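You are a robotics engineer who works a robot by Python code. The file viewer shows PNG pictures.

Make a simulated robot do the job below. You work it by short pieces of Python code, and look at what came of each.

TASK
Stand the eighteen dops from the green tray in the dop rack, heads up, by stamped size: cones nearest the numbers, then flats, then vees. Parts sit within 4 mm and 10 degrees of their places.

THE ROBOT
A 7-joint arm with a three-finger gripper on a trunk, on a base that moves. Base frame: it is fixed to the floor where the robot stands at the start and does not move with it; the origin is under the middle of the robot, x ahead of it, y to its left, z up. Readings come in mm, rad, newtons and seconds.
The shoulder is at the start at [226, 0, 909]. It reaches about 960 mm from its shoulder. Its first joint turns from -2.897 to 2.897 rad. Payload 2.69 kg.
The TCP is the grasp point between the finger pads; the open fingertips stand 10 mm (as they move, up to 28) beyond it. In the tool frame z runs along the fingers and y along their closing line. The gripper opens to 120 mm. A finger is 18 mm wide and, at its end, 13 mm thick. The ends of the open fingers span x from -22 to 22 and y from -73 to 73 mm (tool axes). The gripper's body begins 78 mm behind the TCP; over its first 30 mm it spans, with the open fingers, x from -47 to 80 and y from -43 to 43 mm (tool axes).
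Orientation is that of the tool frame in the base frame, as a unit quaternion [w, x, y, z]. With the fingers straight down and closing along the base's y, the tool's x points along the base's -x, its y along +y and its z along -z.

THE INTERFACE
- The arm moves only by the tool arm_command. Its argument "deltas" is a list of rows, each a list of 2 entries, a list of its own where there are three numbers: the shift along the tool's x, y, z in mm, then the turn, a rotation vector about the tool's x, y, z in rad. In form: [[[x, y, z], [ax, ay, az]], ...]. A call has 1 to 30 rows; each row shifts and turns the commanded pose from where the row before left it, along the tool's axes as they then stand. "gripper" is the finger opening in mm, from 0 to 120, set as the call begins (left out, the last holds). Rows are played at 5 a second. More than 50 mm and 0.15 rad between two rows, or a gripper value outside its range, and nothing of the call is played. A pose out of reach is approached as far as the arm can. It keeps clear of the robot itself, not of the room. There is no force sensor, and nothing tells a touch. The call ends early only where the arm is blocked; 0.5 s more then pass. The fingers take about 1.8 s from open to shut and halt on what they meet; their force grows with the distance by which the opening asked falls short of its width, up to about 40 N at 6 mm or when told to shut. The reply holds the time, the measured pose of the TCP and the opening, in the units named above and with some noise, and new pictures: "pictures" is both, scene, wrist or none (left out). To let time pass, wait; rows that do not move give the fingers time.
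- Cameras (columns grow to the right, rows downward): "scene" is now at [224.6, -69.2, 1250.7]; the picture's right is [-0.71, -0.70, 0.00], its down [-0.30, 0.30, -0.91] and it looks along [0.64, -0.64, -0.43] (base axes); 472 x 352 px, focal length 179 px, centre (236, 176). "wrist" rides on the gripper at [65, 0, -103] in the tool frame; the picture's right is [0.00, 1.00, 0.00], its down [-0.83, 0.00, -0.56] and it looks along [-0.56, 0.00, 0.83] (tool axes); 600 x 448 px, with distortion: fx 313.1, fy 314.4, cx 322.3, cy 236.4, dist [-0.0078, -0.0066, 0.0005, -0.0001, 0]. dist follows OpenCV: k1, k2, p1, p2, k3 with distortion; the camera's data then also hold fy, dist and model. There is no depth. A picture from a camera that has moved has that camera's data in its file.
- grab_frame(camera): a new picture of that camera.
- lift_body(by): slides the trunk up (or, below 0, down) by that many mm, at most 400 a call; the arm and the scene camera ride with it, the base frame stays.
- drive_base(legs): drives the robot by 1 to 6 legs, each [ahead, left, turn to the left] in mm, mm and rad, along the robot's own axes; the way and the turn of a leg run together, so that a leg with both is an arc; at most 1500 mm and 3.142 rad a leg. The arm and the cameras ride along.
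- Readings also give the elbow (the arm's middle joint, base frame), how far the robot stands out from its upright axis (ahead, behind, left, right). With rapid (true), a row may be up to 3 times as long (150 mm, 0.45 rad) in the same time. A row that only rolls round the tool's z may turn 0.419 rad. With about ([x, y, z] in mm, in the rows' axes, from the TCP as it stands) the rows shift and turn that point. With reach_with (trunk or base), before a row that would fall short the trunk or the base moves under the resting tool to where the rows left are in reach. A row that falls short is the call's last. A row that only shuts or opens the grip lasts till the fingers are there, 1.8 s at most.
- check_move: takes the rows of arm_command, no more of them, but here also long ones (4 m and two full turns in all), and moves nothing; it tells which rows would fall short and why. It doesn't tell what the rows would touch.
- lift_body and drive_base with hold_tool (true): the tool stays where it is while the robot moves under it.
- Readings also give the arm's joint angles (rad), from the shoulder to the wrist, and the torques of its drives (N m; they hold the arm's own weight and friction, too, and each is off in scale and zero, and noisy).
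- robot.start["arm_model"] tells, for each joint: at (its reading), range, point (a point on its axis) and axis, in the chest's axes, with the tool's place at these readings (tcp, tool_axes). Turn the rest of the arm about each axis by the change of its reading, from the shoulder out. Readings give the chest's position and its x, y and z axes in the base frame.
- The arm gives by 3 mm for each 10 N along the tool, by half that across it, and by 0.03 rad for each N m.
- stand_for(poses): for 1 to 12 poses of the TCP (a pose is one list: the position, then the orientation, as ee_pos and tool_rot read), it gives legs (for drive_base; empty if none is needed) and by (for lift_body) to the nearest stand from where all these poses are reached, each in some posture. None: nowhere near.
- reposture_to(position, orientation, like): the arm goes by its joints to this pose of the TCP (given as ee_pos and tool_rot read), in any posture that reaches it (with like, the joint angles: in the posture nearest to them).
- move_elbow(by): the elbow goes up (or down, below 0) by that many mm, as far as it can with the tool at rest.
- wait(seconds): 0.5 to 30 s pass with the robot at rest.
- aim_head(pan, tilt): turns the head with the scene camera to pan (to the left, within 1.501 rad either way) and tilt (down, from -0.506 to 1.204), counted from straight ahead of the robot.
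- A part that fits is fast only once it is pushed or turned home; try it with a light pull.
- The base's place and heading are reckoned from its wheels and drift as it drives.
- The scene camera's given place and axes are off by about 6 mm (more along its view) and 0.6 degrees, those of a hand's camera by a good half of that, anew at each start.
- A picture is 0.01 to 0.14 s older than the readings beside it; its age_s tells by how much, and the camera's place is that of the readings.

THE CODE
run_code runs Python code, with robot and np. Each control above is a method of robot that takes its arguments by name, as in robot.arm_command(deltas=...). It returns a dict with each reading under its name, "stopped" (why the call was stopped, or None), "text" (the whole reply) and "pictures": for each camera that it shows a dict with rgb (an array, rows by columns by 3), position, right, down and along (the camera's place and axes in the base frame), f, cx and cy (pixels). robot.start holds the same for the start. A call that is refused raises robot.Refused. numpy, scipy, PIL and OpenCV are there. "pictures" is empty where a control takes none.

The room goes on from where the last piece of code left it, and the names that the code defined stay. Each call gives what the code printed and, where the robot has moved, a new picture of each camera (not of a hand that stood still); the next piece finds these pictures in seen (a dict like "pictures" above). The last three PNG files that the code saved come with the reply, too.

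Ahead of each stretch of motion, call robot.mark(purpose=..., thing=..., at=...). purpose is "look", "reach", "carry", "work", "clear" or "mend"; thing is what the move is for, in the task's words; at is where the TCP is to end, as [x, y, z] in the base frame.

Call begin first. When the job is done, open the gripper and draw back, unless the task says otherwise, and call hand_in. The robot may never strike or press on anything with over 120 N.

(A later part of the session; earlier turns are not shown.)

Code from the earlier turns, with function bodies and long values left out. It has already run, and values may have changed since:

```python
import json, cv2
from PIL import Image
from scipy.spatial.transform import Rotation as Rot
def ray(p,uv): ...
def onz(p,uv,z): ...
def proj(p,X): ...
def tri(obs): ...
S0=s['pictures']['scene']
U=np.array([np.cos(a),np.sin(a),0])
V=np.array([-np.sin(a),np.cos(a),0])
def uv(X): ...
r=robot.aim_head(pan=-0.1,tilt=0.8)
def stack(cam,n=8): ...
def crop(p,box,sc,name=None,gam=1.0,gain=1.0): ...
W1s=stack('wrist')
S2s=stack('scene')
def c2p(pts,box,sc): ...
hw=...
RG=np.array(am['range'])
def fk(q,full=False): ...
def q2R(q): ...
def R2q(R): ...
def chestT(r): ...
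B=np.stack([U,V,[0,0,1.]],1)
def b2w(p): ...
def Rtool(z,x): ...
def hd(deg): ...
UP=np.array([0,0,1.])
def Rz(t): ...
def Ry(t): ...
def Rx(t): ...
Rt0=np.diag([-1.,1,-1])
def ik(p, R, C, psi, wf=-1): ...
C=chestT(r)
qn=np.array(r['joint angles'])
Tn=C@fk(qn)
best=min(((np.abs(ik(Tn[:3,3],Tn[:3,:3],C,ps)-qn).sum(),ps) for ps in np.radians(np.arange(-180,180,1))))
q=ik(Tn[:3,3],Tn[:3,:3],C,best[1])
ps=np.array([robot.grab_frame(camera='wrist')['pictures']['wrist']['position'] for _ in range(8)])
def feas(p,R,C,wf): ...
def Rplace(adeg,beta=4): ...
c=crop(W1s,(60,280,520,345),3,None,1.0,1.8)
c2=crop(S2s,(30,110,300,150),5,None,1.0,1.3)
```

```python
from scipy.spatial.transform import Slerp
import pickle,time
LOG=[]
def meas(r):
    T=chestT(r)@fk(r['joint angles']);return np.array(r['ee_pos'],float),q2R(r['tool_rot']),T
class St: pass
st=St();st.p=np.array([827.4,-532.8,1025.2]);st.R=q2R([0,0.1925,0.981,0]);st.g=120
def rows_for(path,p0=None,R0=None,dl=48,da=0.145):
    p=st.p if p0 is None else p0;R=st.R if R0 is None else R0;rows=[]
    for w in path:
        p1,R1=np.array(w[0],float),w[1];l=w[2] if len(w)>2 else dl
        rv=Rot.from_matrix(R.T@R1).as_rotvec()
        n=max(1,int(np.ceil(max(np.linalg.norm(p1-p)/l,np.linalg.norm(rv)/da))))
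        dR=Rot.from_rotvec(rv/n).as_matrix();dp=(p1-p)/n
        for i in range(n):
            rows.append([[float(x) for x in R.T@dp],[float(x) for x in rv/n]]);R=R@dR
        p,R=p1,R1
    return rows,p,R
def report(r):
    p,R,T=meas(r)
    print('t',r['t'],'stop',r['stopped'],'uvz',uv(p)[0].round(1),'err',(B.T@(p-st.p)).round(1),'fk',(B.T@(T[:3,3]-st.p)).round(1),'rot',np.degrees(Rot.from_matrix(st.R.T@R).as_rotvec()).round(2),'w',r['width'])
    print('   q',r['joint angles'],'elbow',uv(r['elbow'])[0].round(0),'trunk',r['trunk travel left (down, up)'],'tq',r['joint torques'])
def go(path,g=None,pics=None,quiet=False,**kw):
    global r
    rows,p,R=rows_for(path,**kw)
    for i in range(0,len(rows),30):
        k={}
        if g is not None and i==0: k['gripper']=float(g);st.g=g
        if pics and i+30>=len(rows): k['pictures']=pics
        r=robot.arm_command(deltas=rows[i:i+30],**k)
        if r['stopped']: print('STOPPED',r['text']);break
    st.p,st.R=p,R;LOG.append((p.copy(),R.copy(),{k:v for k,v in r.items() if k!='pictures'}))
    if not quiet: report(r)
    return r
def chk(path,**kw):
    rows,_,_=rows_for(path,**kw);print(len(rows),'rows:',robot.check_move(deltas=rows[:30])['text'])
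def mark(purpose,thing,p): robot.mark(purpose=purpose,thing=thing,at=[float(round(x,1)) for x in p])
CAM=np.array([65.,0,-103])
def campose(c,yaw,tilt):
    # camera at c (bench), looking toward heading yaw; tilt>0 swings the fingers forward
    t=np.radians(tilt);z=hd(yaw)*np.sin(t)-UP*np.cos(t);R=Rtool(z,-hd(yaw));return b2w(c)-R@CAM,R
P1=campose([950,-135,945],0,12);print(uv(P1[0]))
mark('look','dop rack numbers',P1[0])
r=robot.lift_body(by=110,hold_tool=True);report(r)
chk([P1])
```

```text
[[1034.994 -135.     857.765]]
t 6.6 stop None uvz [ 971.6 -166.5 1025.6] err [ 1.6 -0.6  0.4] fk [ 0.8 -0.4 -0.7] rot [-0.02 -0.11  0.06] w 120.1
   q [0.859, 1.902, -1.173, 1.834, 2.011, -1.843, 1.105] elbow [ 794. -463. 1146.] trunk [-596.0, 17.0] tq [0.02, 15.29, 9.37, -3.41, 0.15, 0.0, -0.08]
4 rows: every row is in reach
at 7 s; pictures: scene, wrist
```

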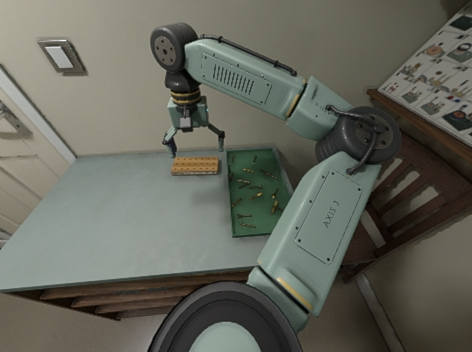

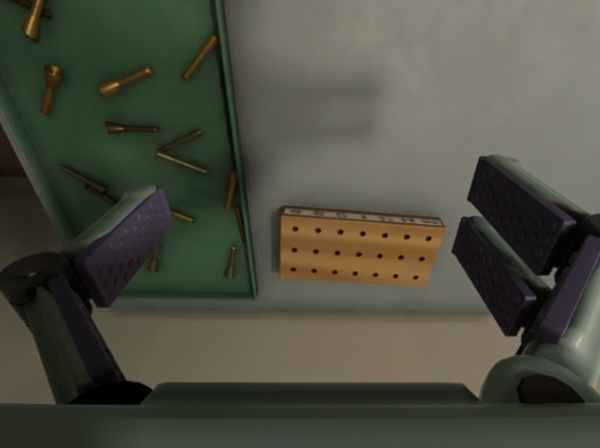

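```python
VIEWS={}
def view(name,n=6):
    p=stack('wrist',n);p['cmd']=(st.p.copy(),st.R.copy());p['r']={k:v for k,v in r.items() if k!='pictures'};VIEWS[name]=p;return p
W1s['cmd']=(st.p.copy(),st.R.copy());W1s['r']={k:v for k,v in r.items() if k!='pictures'}
view('v0')
Sa=stack('scene')
go([P1]);p=view('v1')
Image.fromarray(np.rot90(crop(p,(0,0,600,448),2.4,None,0.8),2)).save('a.png')
crop(Sa,(130,10,280,180),7,'b.png',0.8)
```

```text
t 8.0 stop None uvz [1032.7 -133.3  859.3] err [-2.3  1.7  1.5] fk [-2.1  2.   2.1] rot [0.02 0.04 0.01] w 120.1
   q [0.796, 1.726, -1.482, 1.976, 1.552, -1.515, 1.208] elbow [ 821. -456. 1074.] trunk [-596.0, 17.0] tq [-0.07, 15.99, 10.45, -1.07, -0.29, 0.29, -0.04]
at 8 s; pictures: scene, wrist, a.png, b.png
```

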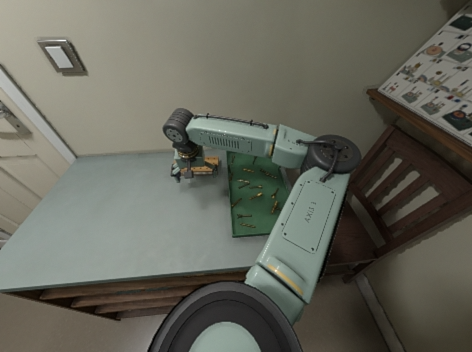

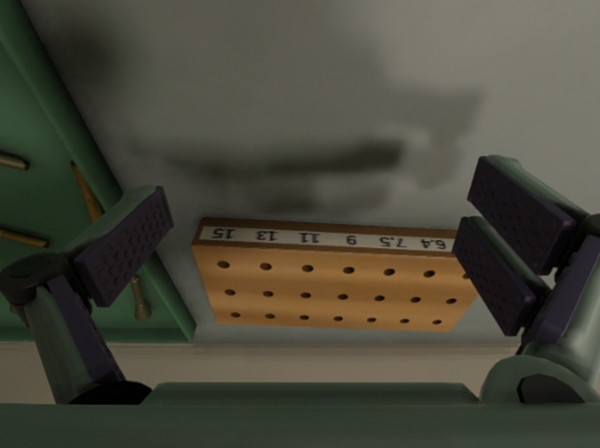

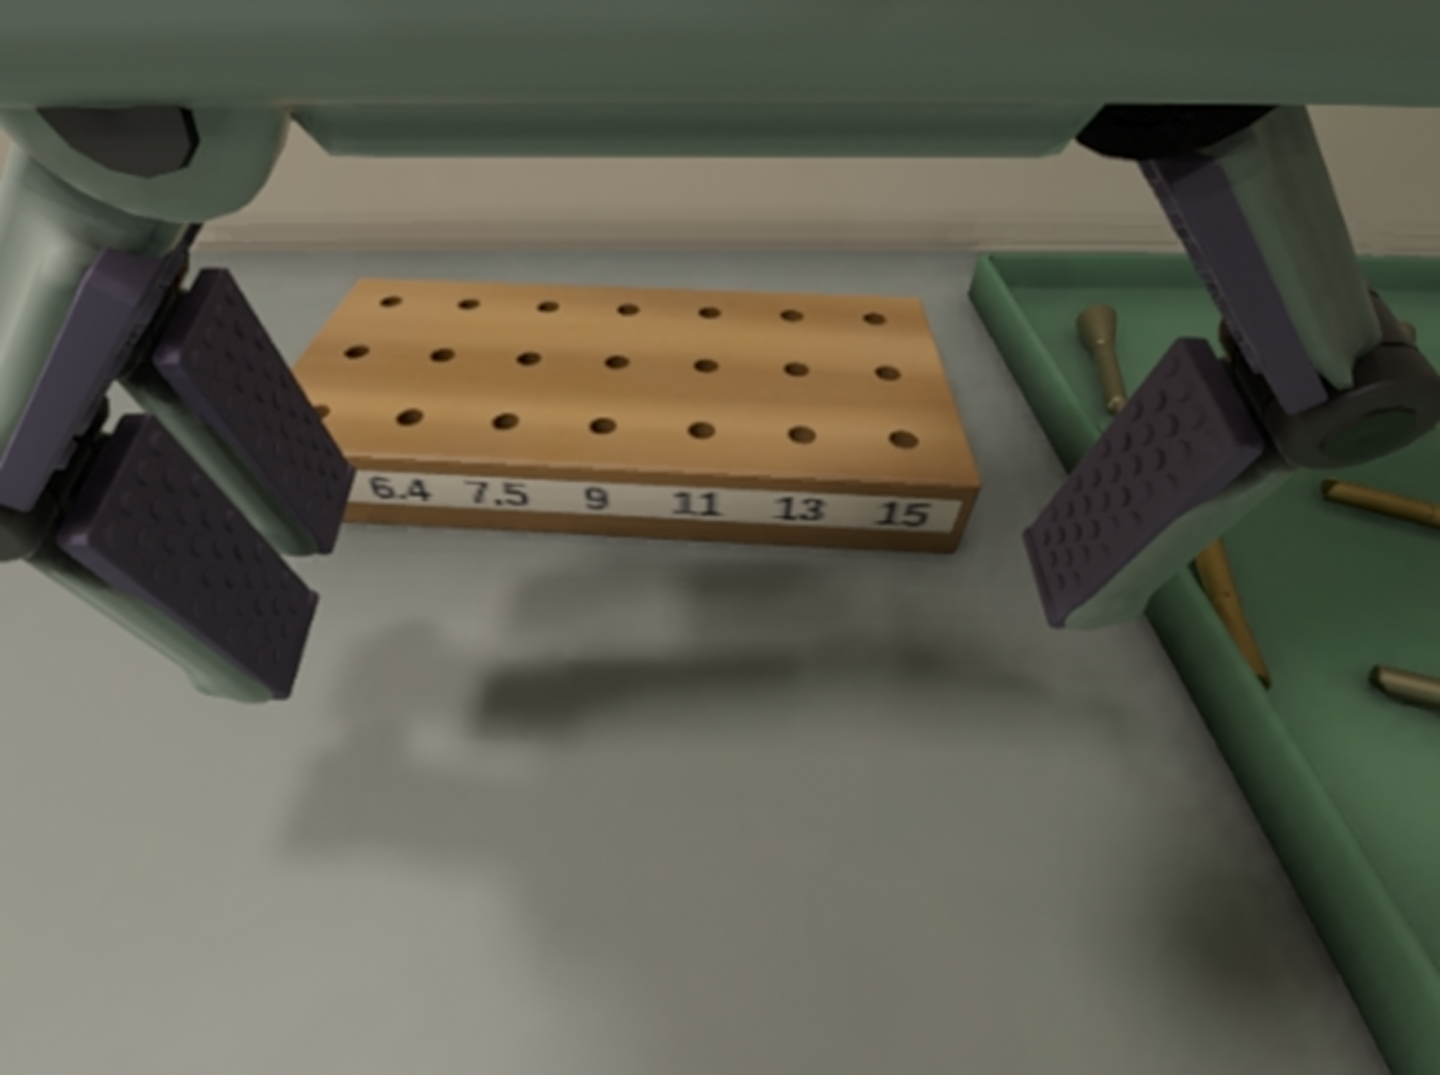

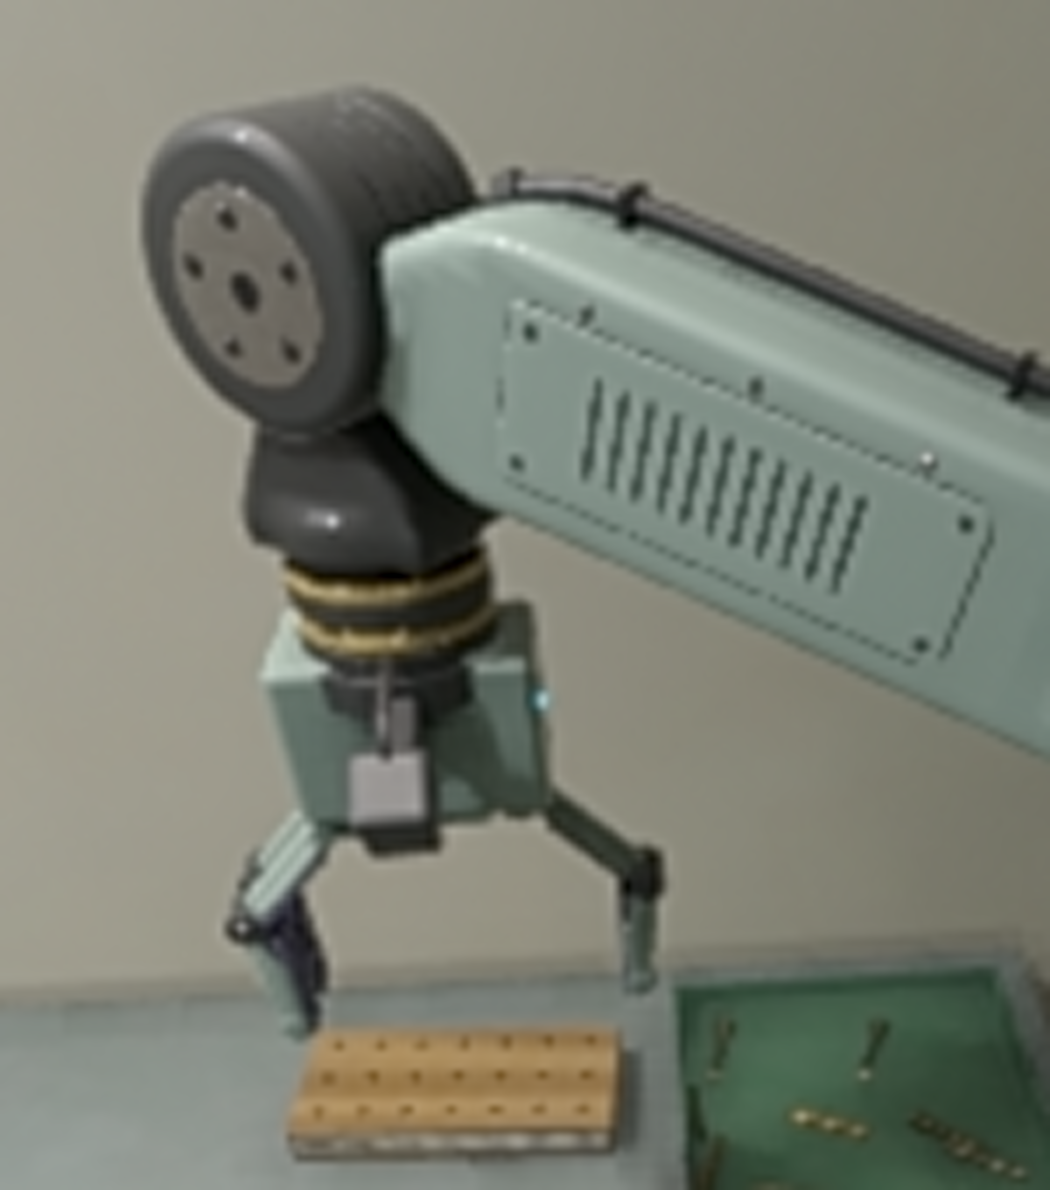

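```python
P2=campose([1060,-330,962],0,-12);print(uv(P2[0]))
mid=((st.p+P2[0])/2+UP*15,Slerp([0,1],Rot.from_matrix([st.R,P2[1]]))(0.5).as_matrix())
mark('look','dops in the green tray',P2[0])
go([mid,P2]);p=view('v2')
Image.fromarray(np.rot90(crop(p,(0,0,600,400),2.5,None,0.7),2)).save('a.png')
```

```text
[[1102.165 -330.     847.737]]
t 9.8 stop None uvz [1102.2 -330.3  847.2] err [ 0.  -0.3 -0.5] fk [-0.8 -0.   0.4] rot [-0.32  0.25  0.1 ] w 120.1
   q [0.827, 1.669, -1.545, 1.293, 1.763, -1.808, 0.501] elbow [ 818. -468. 1055.] trunk [-596.0, 17.0] tq [0.35, 22.6, 9.78, -0.14, 0.24, -0.12, -0.09]
at 10 s; pictures: scene, wrist, a.png
```

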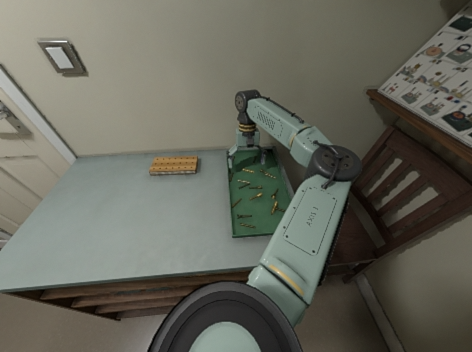

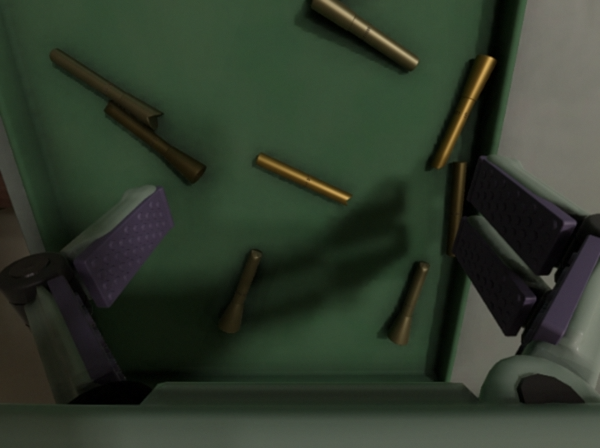

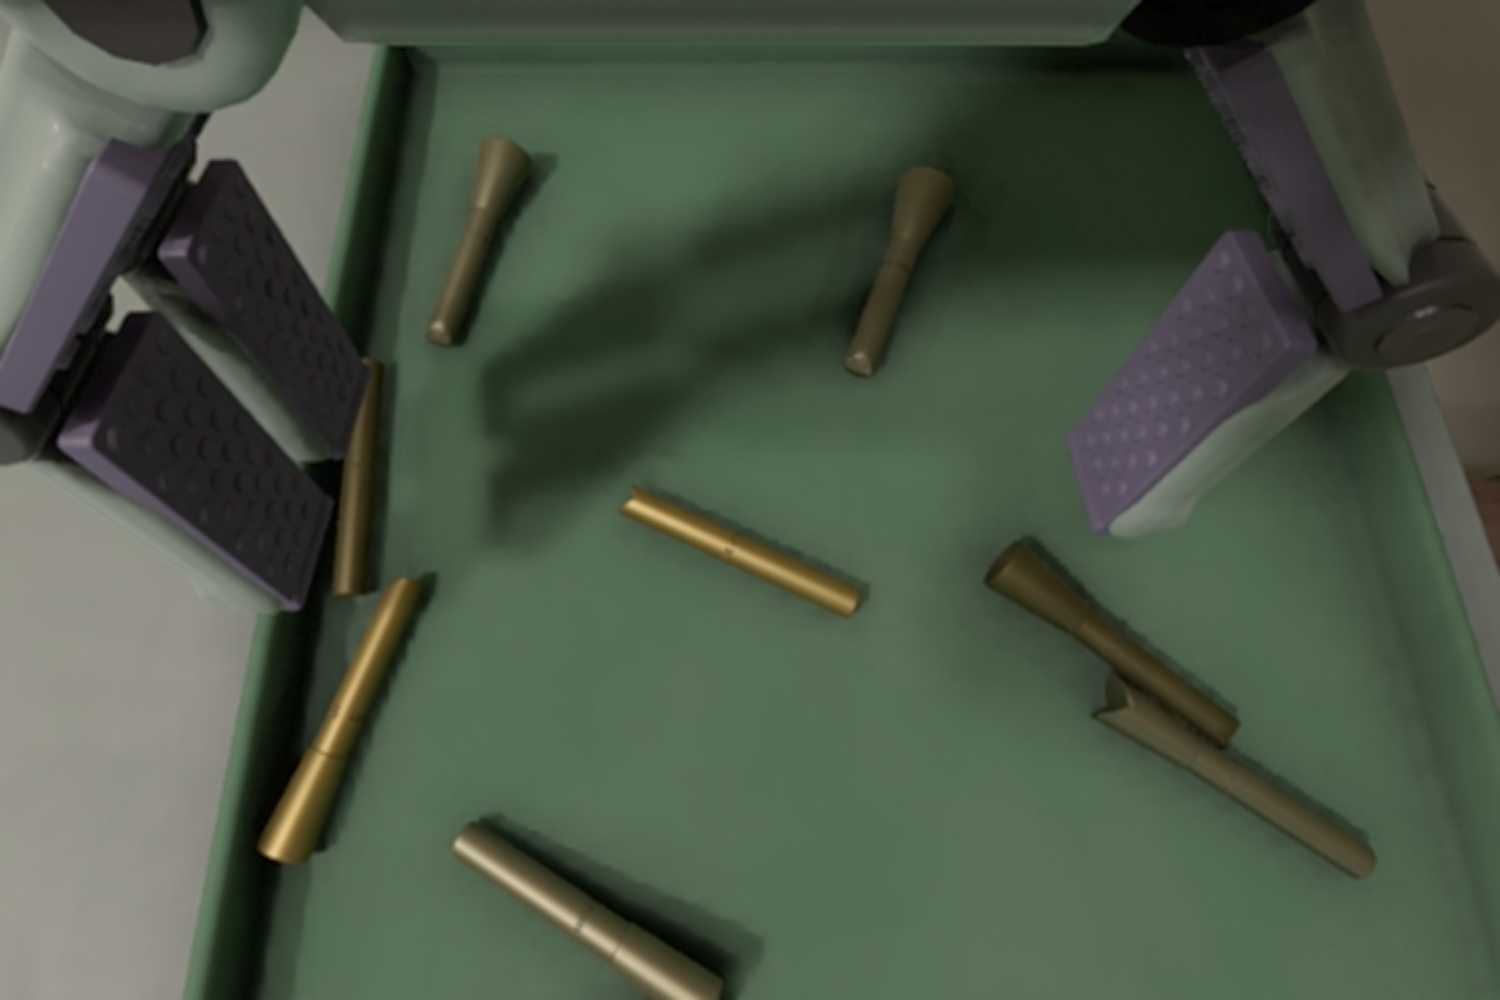

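```python
p=VIEWS['v2']=dict(view('v2',16))
def tile(ims,nc):
    h=max(i.shape[0] for i in ims);w=max(i.shape[1] for i in ims);nr=(len(ims)+nc-1)//nc
    o=np.zeros((nr*h,nc*w,3),np.uint8)
    for k,i in enumerate(ims): o[k//nc*h:k//nc*h+i.shape[0],k%nc*w:k%nc*w+i.shape[1]]=i
    return o
def save(im,n): Image.fromarray(im).save(n)
save(tile([crop(p,b,6,None,0.6,1.3) for b in((245,130,365,250),(420,50,540,170),(90,80,210,200),(305,0,425,120))],2),'a.png')
save(tile([crop(p,b,6,None,0.6,1.5) for b in((185,235,305,355),(350,240,470,360),(400,150,520,270))],2),'b.png')
```

```text
at 10 s; pictures: a.png, b.png
```

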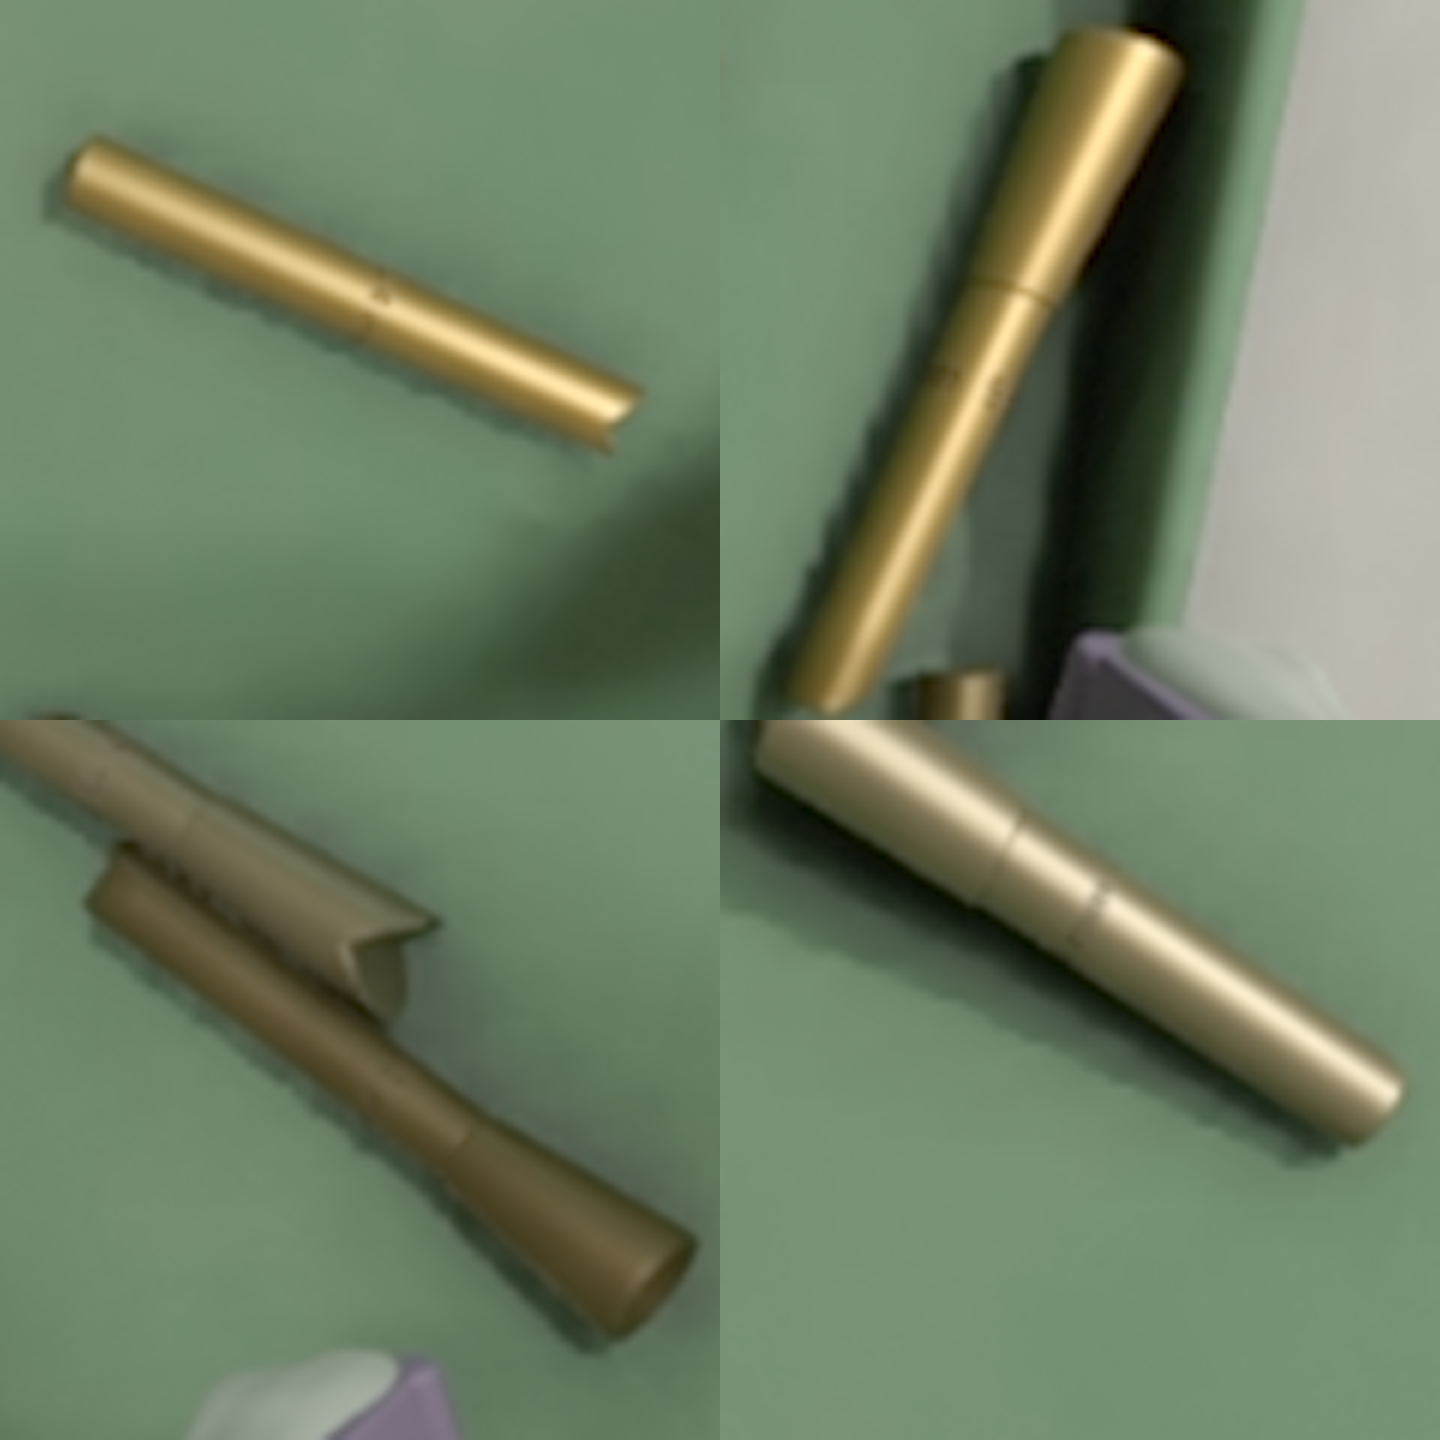

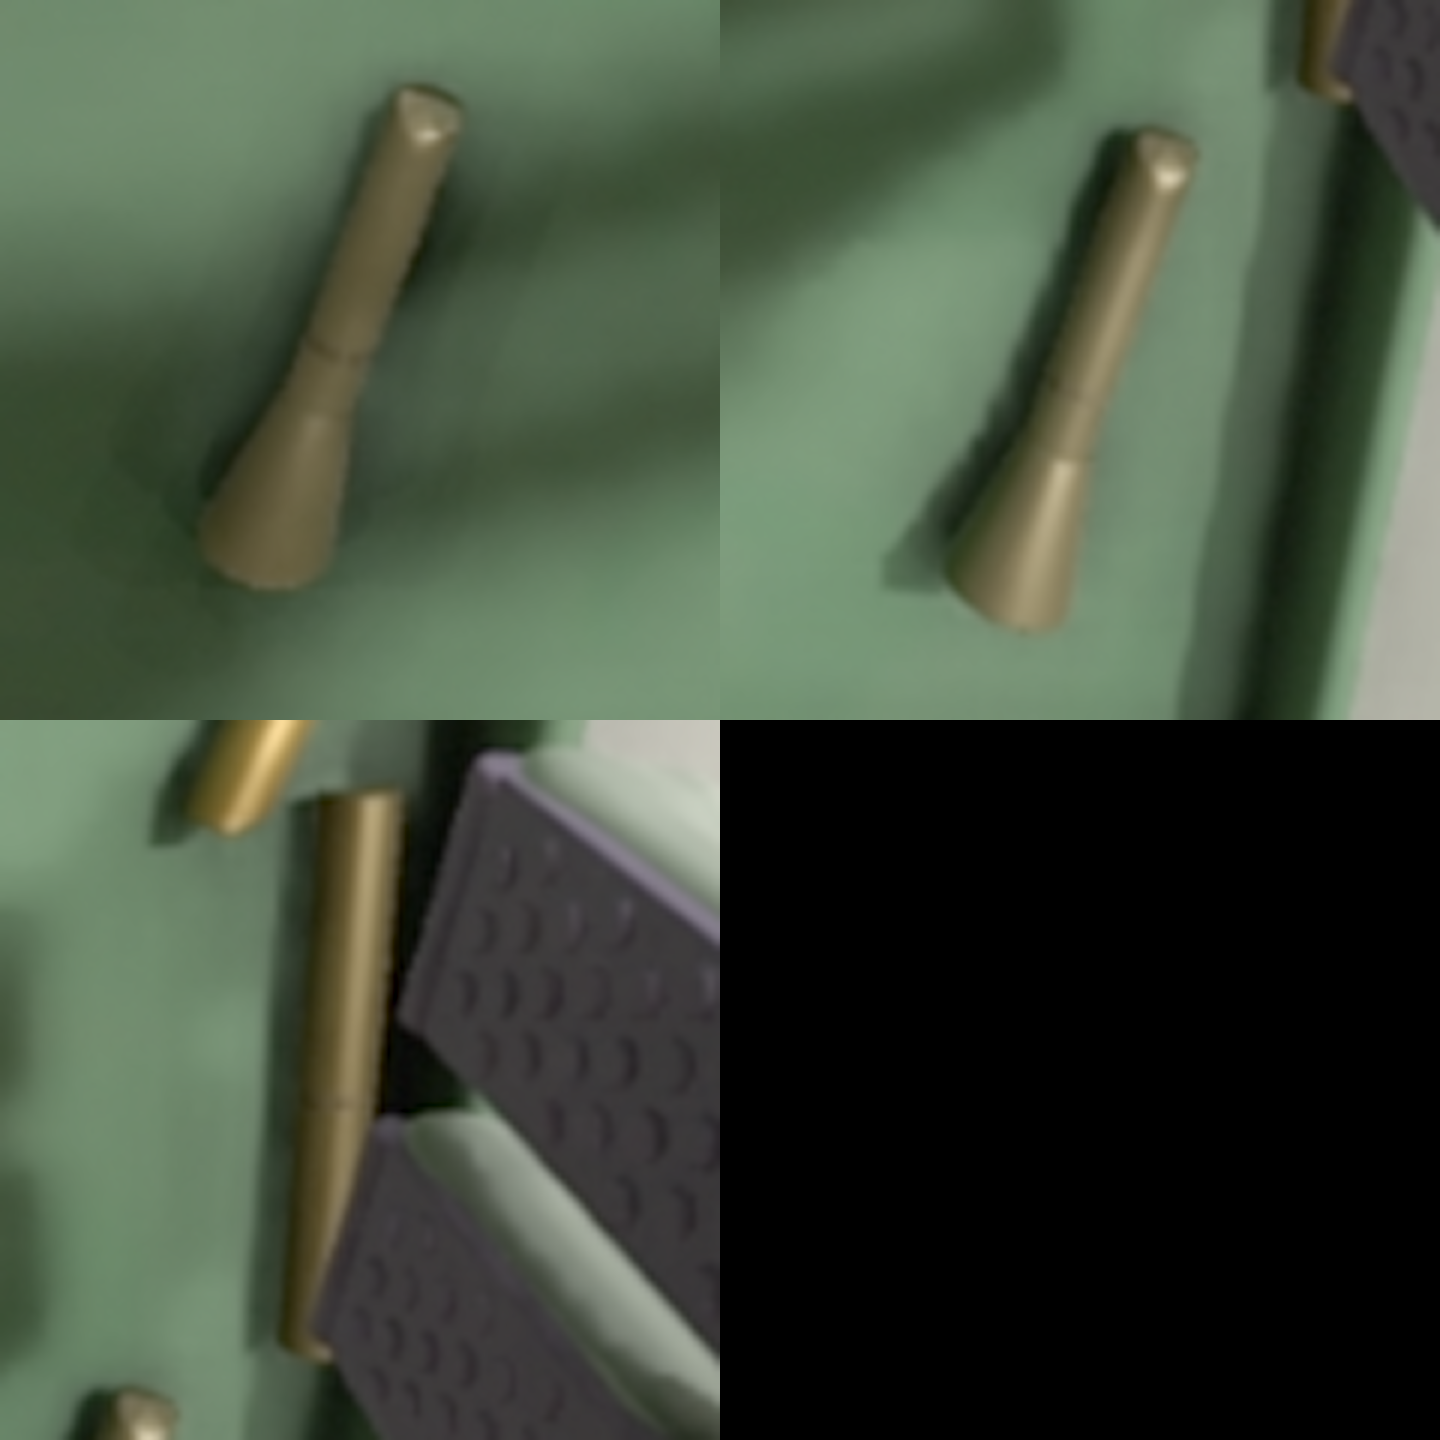

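```python
def mix(A,Bp,t,lift=0): return (A[0]*(1-t)+Bp[0]*t+UP*lift,Slerp([0,1],Rot.from_matrix([A[1],Bp[1]]))(t).as_matrix())
P3=campose([925,-425,965],90,-12);print(uv(P3[0]))
mark('look','dops in the green tray',P3[0])
go([mix((st.p,st.R),P3,0.5,8),P3]);p=view('v3',16)
save(crop(p,(0,0,600,400),2.5,None,0.7),'a.png')
```

```text
[[ 925.    -382.835  850.737]]
t 12.6 stop None uvz [ 925.9 -380.1  851. ] err [0.9 2.8 0.3] fk [1.1 1.2 0.1] rot [0.23 0.13 0.08] w 120.1
   q [1.382, 1.778, -1.506, 2.175, 1.628, -1.655, -0.766] elbow [ 650. -568. 1098.] trunk [-596.0, 17.0] tq [-0.7, 14.71, 9.06, -1.87, -0.15, -0.33, -0.1]
at 13 s; pictures: scene, wrist, a.png
```

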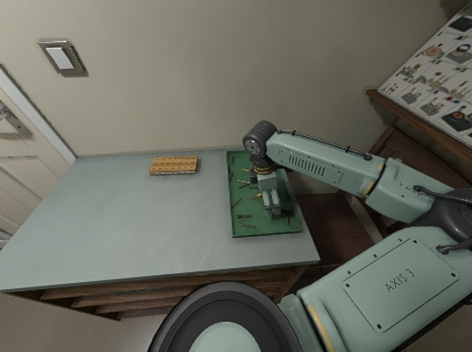

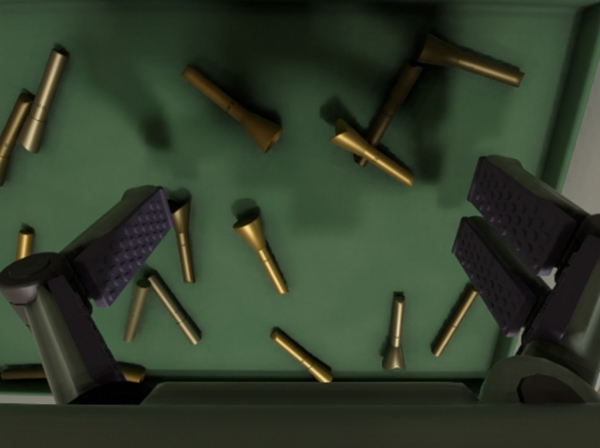

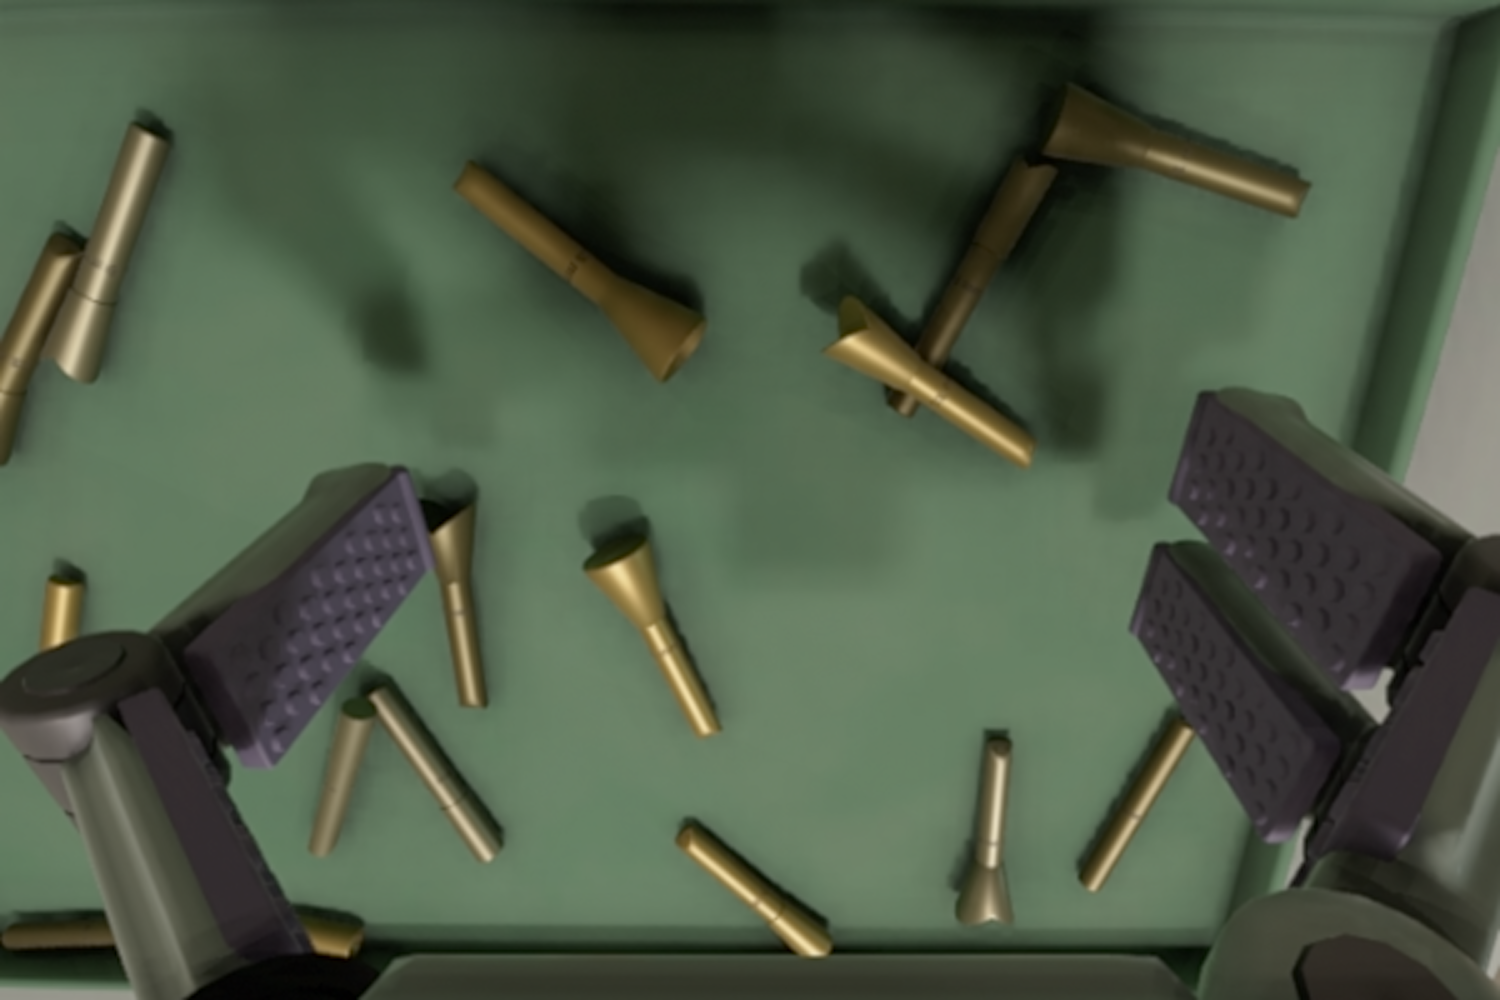

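```python
from scipy.ndimage import map_coordinates,gaussian_filter,gaussian_filter1d
from scipy.optimize import least_squares
def samp(img,px): 
    if img.ndim==2: return map_coordinates(img,[px[:,1],px[:,0]],order=3,mode='nearest')
    return np.stack([map_coordinates(img[...,c],[px[:,1],px[:,0]],order=3,mode='nearest') for c in range(3)],1)
def sampc(img,px):
    px=np.asarray(px,np.float32);sh=px.shape[:-1];q=px.reshape(-1,2);n=len(q);m=(n+999)//1000
    q=np.vstack([q,np.zeros((m*1000-n,2),np.float32)]).reshape(m,1000,2)
    o=cv2.remap(img.astype(np.float32),q[...,0],q[...,1],cv2.INTER_CUBIC,borderMode=cv2.BORDER_REPLICATE)
    return o.reshape(m*1000,-1)[:n].reshape(*sh,-1).squeeze()
def hole_fit(p,Xc,r0=3.6,search=3.0):
    img=p['rgb'][...,0].astype(np.float32);Xc=np.array(Xc,float)
    if search>0:
        g=np.arange(-10,10.01,0.25);G=np.stack(np.meshgrid(g,g),-1).reshape(-1,2)
        I=sampc(img,proj(p,Xc+np.c_[G,np.zeros(len(G))])).reshape(len(g),len(g))
        k=(np.hypot(*np.meshgrid(g[26:55],g[26:55]))<3.3).astype(np.float32);Fm=cv2.filter2D(I,-1,k/k.sum())
        Fm[np.hypot(*np.meshgrid(g,g))>search]=1e9;i,j=np.unravel_index(Fm.argmin(),Fm.shape);Xc=Xc+[g[j],g[i],0]
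    an=np.arange(32)*np.pi/16;d=np.c_[np.cos(an),np.sin(an),0*an];rr=np.arange(0.5,7.5,0.05)
    for it in range(3):
        I=sampc(img,proj(p,(Xc+d[:,None]*rr[None,:,None]).reshape(-1,3))).reshape(32,-1)
        G=gaussian_filter1d(I,4,axis=1,order=1);G[:,np.abs(rr-r0)>1.6]=0
        w=np.clip(G-0.5*G.max(1,keepdims=True),0,None);re=(w*rr).sum(1)/(w.sum(1)+1e-9)
        A=np.c_[d[:,:2],np.ones(32)];x=np.linalg.lstsq(A,re,rcond=None)[0];Xc=Xc+[x[0],x[1],0]
    out=np.median(I[:,rr>6]);inn=np.median(I[:,rr<2])
    return Xc,x[2],np.std(re-A@x),inn/out,out
H0=onz(W1s,hw,820)
HO={}
for nm in('v0','v1'):
    p=VIEWS[nm];o=[]
    if nm=='v1':
        sh=onz(p,[(349,270)],820)[0]-H0[3];print('shift',B.T@sh)
    else: sh=0
    for k in range(21):
        X,rad,sd,ct,out=hole_fit(p,H0[k]+sh,search=5);o.append(np.r_[proj(p,X)[0],uv(X)[0,:2],rad,sd,ct])
    HO[nm]=np.array(o);print(HO[nm].round(2))
p=VIEWS['v1']
save(tile([crop(p,(120,170,190,240),10,None,0.6,1.3),crop(p,(440,145,510,265),10,None,0.6,1.3)],2),'a.png')
save(crop(p,(205,250,325,330),12,None,0.8),'b.png')
```

```text
[[ 294.68  228.56 1103.77 -197.42    3.39    0.09    0.34]
 [ 317.46  230.18 1105.51 -170.9     3.42    0.07    0.28]
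 [ 340.05  231.76 1107.21 -144.43    3.39    0.08    0.23]
 [ 362.3   233.49 1109.12 -118.16    3.26    0.07    0.22]
 [ 384.39  235.05 1110.82  -91.92    3.29    0.07    0.21]
 [ 406.34  236.69 1112.64  -65.63    3.22    0.07    0.19]
 [ 428.19  238.24 1114.36  -39.27    3.25    0.06    0.17]
 [ 293.73  249.67 1134.12 -199.52    3.38    0.07    0.29]
 [ 315.44  251.22 1135.96 -173.09    3.36    0.09    0.28]
 [ 336.93  252.63 1137.59 -146.76    3.15    0.08    0.22]
 [ 358.23  254.16 1139.43 -120.48    3.26    0.06    0.23]
 [ 379.41  255.61 1141.18  -94.17    3.28    0.07    0.21]
 [ 400.42  257.08 1142.96  -67.89    3.36    0.09    0.21]
 [ 421.31  258.61 1144.84  -41.55    3.27    0.07    0.2 ]
 [ 292.76  268.99 1164.46 -201.75    3.35    0.11    0.3 ]
 [ 313.61  270.4  1166.27 -175.24    3.22    0.07    0.28]
 [ 334.2   271.65 1167.83 -148.92    3.25    0.07    0.3 ]
 [ 354.73  273.11 1169.77 -122.49    3.33    0.15    0.25]
 [ 374.94  274.5  1171.61  -96.29    3.37    0.09    0.28]
 [ 395.03  275.74 1173.21  -70.11    3.24    0.13    0.24]
 [ 415.05  277.13 1175.07  -43.82    3.17    0.07    0.26]]
shift [1.459 3.964 0.   ]
[[ 223.01  264.21 1102.19 -194.64    3.73    0.07    0.37]
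 [ 265.28  266.15 1103.99 -168.12    3.67    0.05    0.38]
 [ 307.09  268.04 1105.77 -141.56    3.57    0.03    0.32]
 [ 348.22  269.91 1107.57 -115.09    3.54    0.05    0.28]
 [ 388.78  271.75 1109.35  -88.61    3.55    0.08    0.25]
 [ 428.67  273.51 1111.09  -62.2     3.57    0.08    0.21]
 [ 472.5   274.91 1112.47  -32.89    3.9     0.85    0.92]
 [ 229.54  291.86 1132.81 -196.91    3.69    0.09    0.38]
 [ 267.66  293.46 1134.62 -170.32    3.6     0.08    0.36]
 [ 305.27  294.94 1136.32 -143.8     3.48    0.09    0.31]
 [ 342.39  296.45 1138.1  -117.32    3.53    0.09    0.28]
 [ 379.05  297.9  1139.82  -90.84    3.49    0.07    0.25]
 [ 415.06  299.37 1141.62  -64.49    3.57    0.08    0.24]
 [ 450.73  300.73 1143.32  -38.04    3.48    0.1     0.21]
 [ 235.06  314.49 1163.45 -199.04    3.56    0.1     0.38]
 [ 269.56  315.8  1165.22 -172.56    3.67    0.11    0.39]
 [ 303.81  317.03 1166.91 -146.01    3.57    0.07    0.32]
 [ 337.74  318.27 1168.66 -119.43    3.59    0.11    0.32]
 [ 371.    319.51 1170.44  -93.08    3.41    0.1     0.31]
 [ 404.08  320.57 1172.    -66.61    3.36    0.11    0.27]
 [ 436.56  321.67 1173.66  -40.29    3.36    0.08    0.27]]
at 13 s; pictures: a.png, b.png
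```

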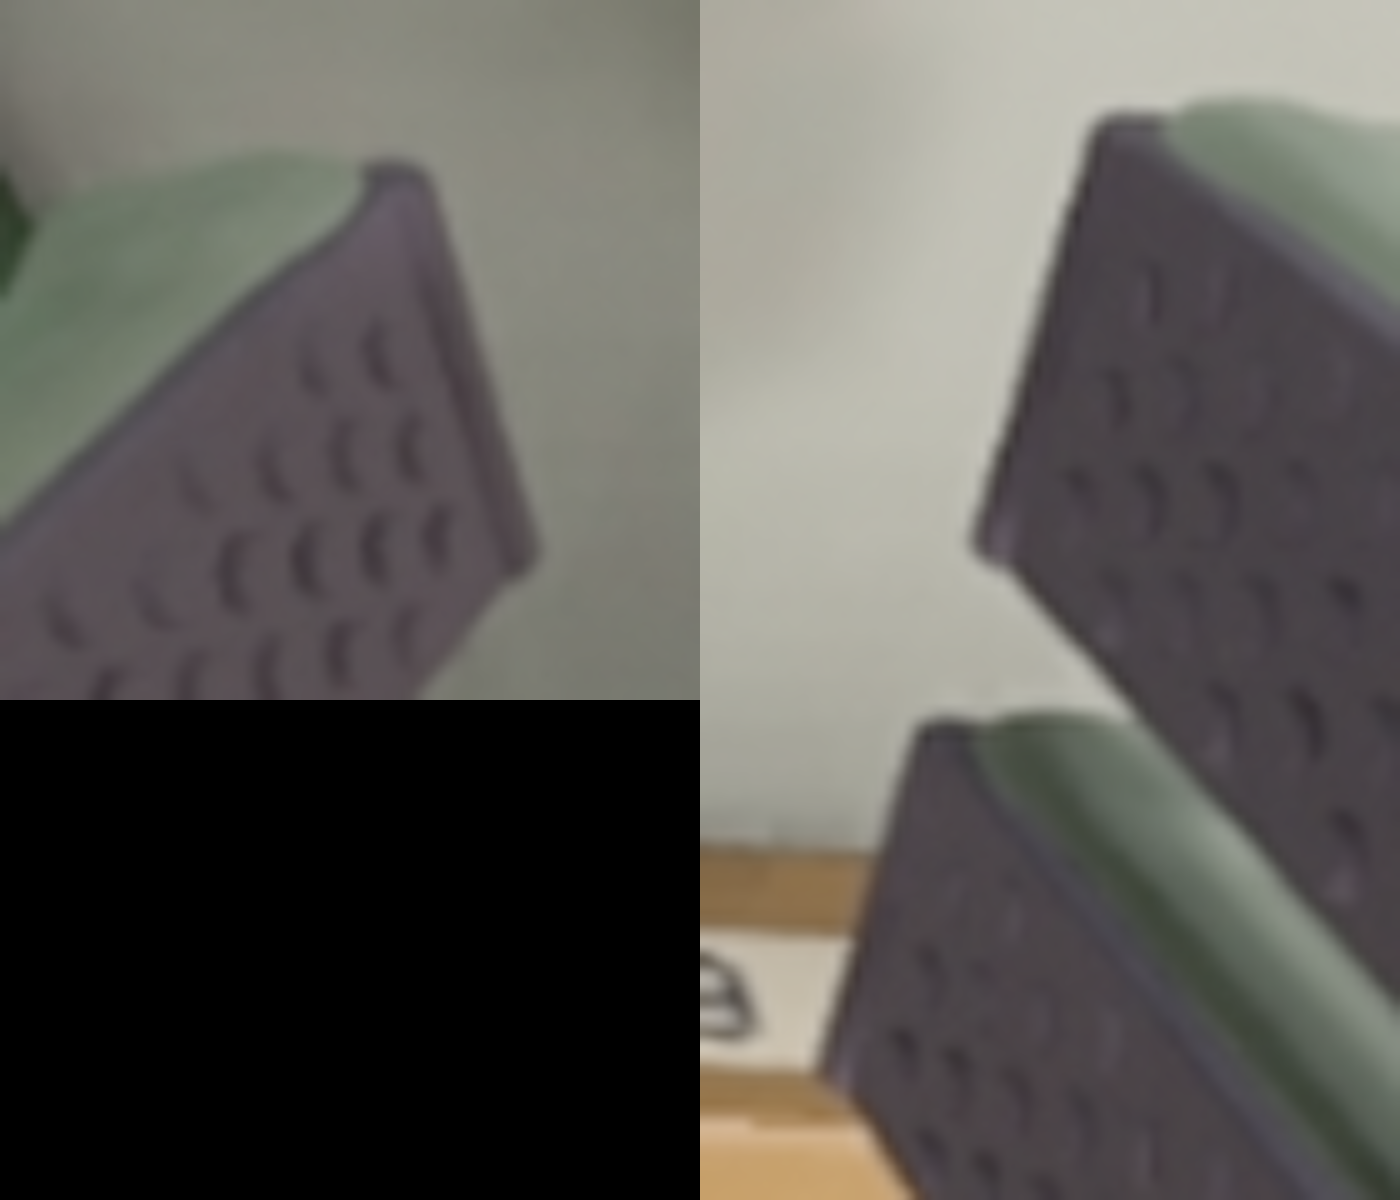

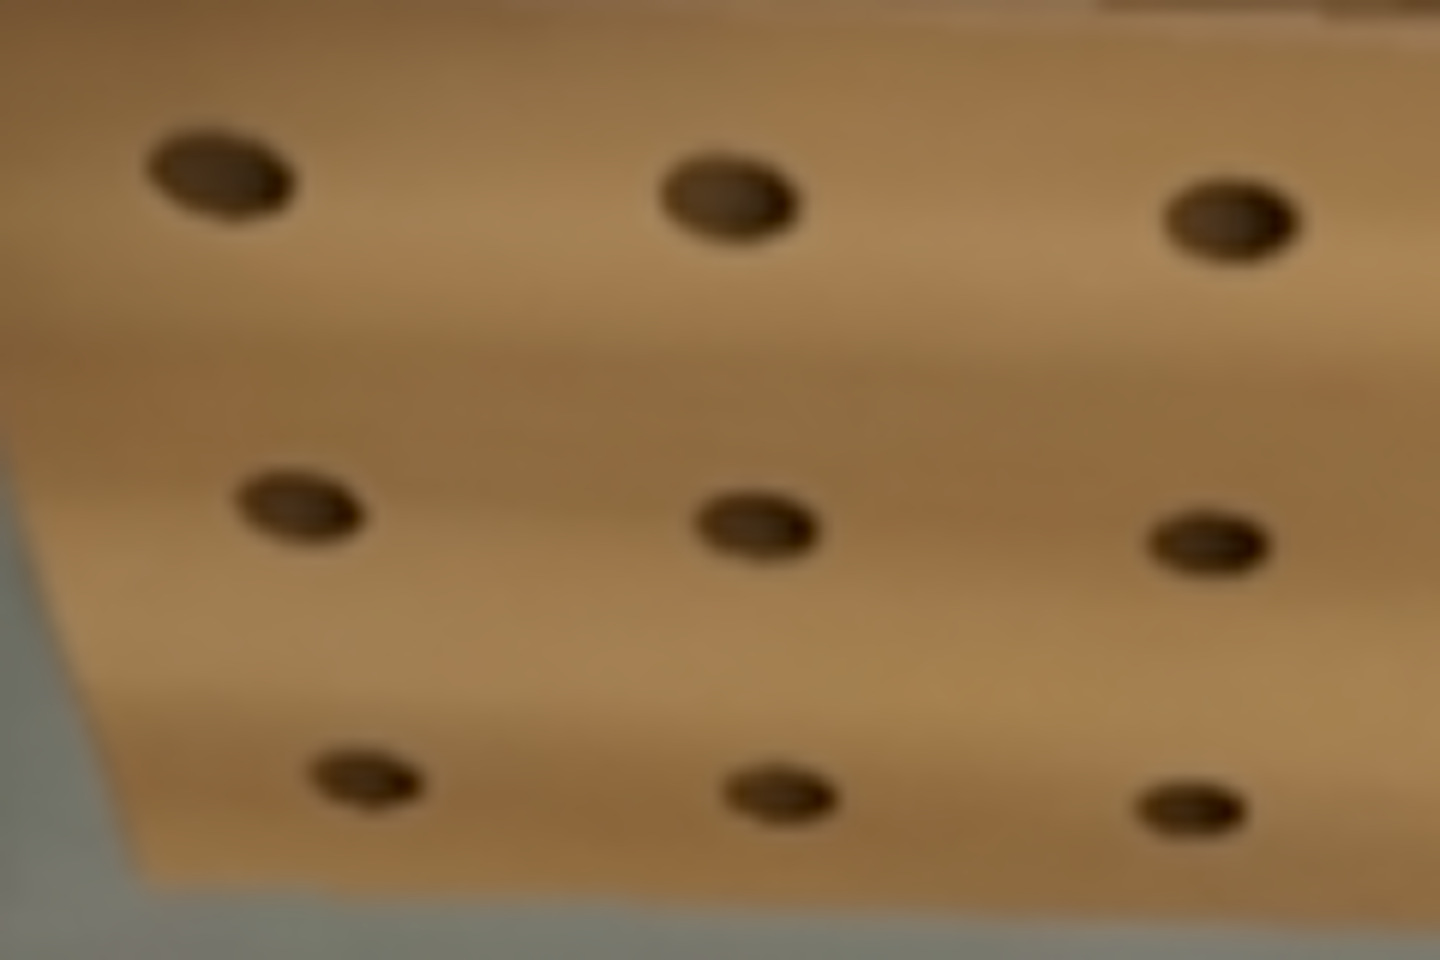

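```python
Rc0=np.array([[0,1,0],[-0.8303,0,-0.5573],[-0.5573,0,0.8303]]).T;Rc0=Rot.from_matrix(Rc0).as_matrix()
HE=np.zeros(6)
KW=dict(f=313.1,fy=314.4,cx=322.3,cy=236.4,dist=np.array([-0.0078,-0.0066,0.0005,-0.0001,0]))
def camfrom(pt,Rt,he=None,rgb=None):
    he=HE if he is None else he
    Rc=Rt@Rc0@cv2.Rodrigues(np.array(he[3:6],float))[0]
    return dict(KW,position=pt+Rt@(CAM+he[:3]),right=Rc[:,0],down=Rc[:,1],along=Rc[:,2],rgb=rgb)
def toolpose(rr):
    p,R,T=meas(rr);Rm=Rot.from_matrix([R,T[:3,:3]]).mean().as_matrix();return (p+T[:3,3])/2,Rm
def proj(p,X):
    X=np.asarray(X,float).reshape(-1,3)-p['position'];z=X@p['along'];x=X@p['right']/z;y=X@p['down']/z
    if 'dist' in p:
        k1,k2,p1,p2,_=p['dist'];r2=x*x+y*y;k=1+k1*r2+k2*r2*r2
        x,y=x*k+2*p1*x*y+p2*(r2+2*x*x),y*k+p1*(r2+2*y*y)+2*p2*x*y
    return np.c_[p['cx']+p['f']*x,p['cy']+p.get('fy',p['f'])*y]
for nm,p in VIEWS.items():
    pt,Rt=toolpose(p['r']);c=camfrom(pt,Rt);print(nm,(c['position']-p['position']).round(2),(c['along']-p['along']).round(4))
PADpx=np.array([(162.7,185.8),(173.7,225.8),(479.0,155.8),(466.6,199.9),(461.3,216.3),(451.1,252.7)])
def padpts(w,zt): return np.array([(9,-w,zt),(-9,-w,zt),(22,w,zt),(4,w,zt),(-4,w,zt),(-22,w,zt)],float)
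def grid(x):
    c,yaw,a_,b_=x[:3],x[3],x[4],x[5];k=np.arange(21)
    return c+((k//7-1)*b_)[:,None]*(Rz(yaw)@U)+((k%7-3)*a_)[:,None]*(Rz(yaw)@V)
def res(x):
    he=x[:6];o=[he[:3]/3.5,he[3:]/0.006];G=grid(x[6:12])
    for i,nm in enumerate(('v0','v1')):
        pt,Rt=toolpose(VIEWS[nm]['r']);d=x[14+6*i:20+6*i]
        c=camfrom(pt+d[:3],Rt@cv2.Rodrigues(d[3:])[0],he);ok=HO[nm][:,5]<0.3
        o+=[((proj(c,G)-HO[nm][:,:2])[ok]/0.1).ravel(),d[:3]/0.5,d[3:]/0.001]
    o+=[((proj(camfrom(np.zeros(3),np.eye(3),he),padpts(x[12],x[13]))-PADpx)/0.6).ravel(),[(x[12]-60)/0.5,(x[13]-10)/0.4]]
    return np.concatenate(o)
x0=np.r_[np.zeros(6),b2w([1138,-118,821]),-0.06,26,30,60,10,np.zeros(12)]
so=least_squares(res,x0,x_scale='jac');x=so.x;sd=np.sqrt(np.diag(np.linalg.inv(so.jac.T@so.jac)))
print(so.cost,'he',x[:3],np.degrees(x[3:6]),sd[:3],np.degrees(sd[3:6]));print('rack',uv(x[6:9]),np.degrees(x[9]),x[10:14],sd[6:14]);print(x[14:])
print(proj(camfrom(np.zeros(3),np.eye(3),x[:6]),padpts(x[12],x[13]))-PADpx)
HE=x[:6].copy();RACK=x[6:12].copy()
Sb=stack('scene',12);crop(Sb,(225,115,315,225),12,'a.png',0.8)
```

```text
v0 [-1.2   1.79  0.42] [ 0.001 -0.001  0.001]
v1 [-0.11 -0.73  1.74] [-0.002 -0.003 -0.   ]
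v2 [ 0.24  1.07 -0.44] [-0.002 -0.003 -0.   ]
v3 [-0.45  2.04 -0.45] [ 0.003 -0.001  0.   ]
12.1918022129568 he [-3.903  1.232  1.399] [-0.077  0.492 -0.272] [0.361 0.256 0.743] [0.088 0.091 0.081]
rack [[1139.3   -115.705  823.494]] -3.878616347356031 [26.108 30.125 59.886  9.991] [0.973 0.533 1.107 0.002 0.104 0.131 0.334 0.396]
[-0.092 -0.047 -0.03   0.    -0.    -0.     0.092  0.047  0.03  -0.     0.     0.   ]
[[-0.381  0.466]
 [ 0.383 -0.025]
 [ 0.261 -0.069]
 [-0.18  -0.298]
 [ 0.023  0.647]
 [-0.092 -0.755]]
at 13 s; pictures: a.png
```

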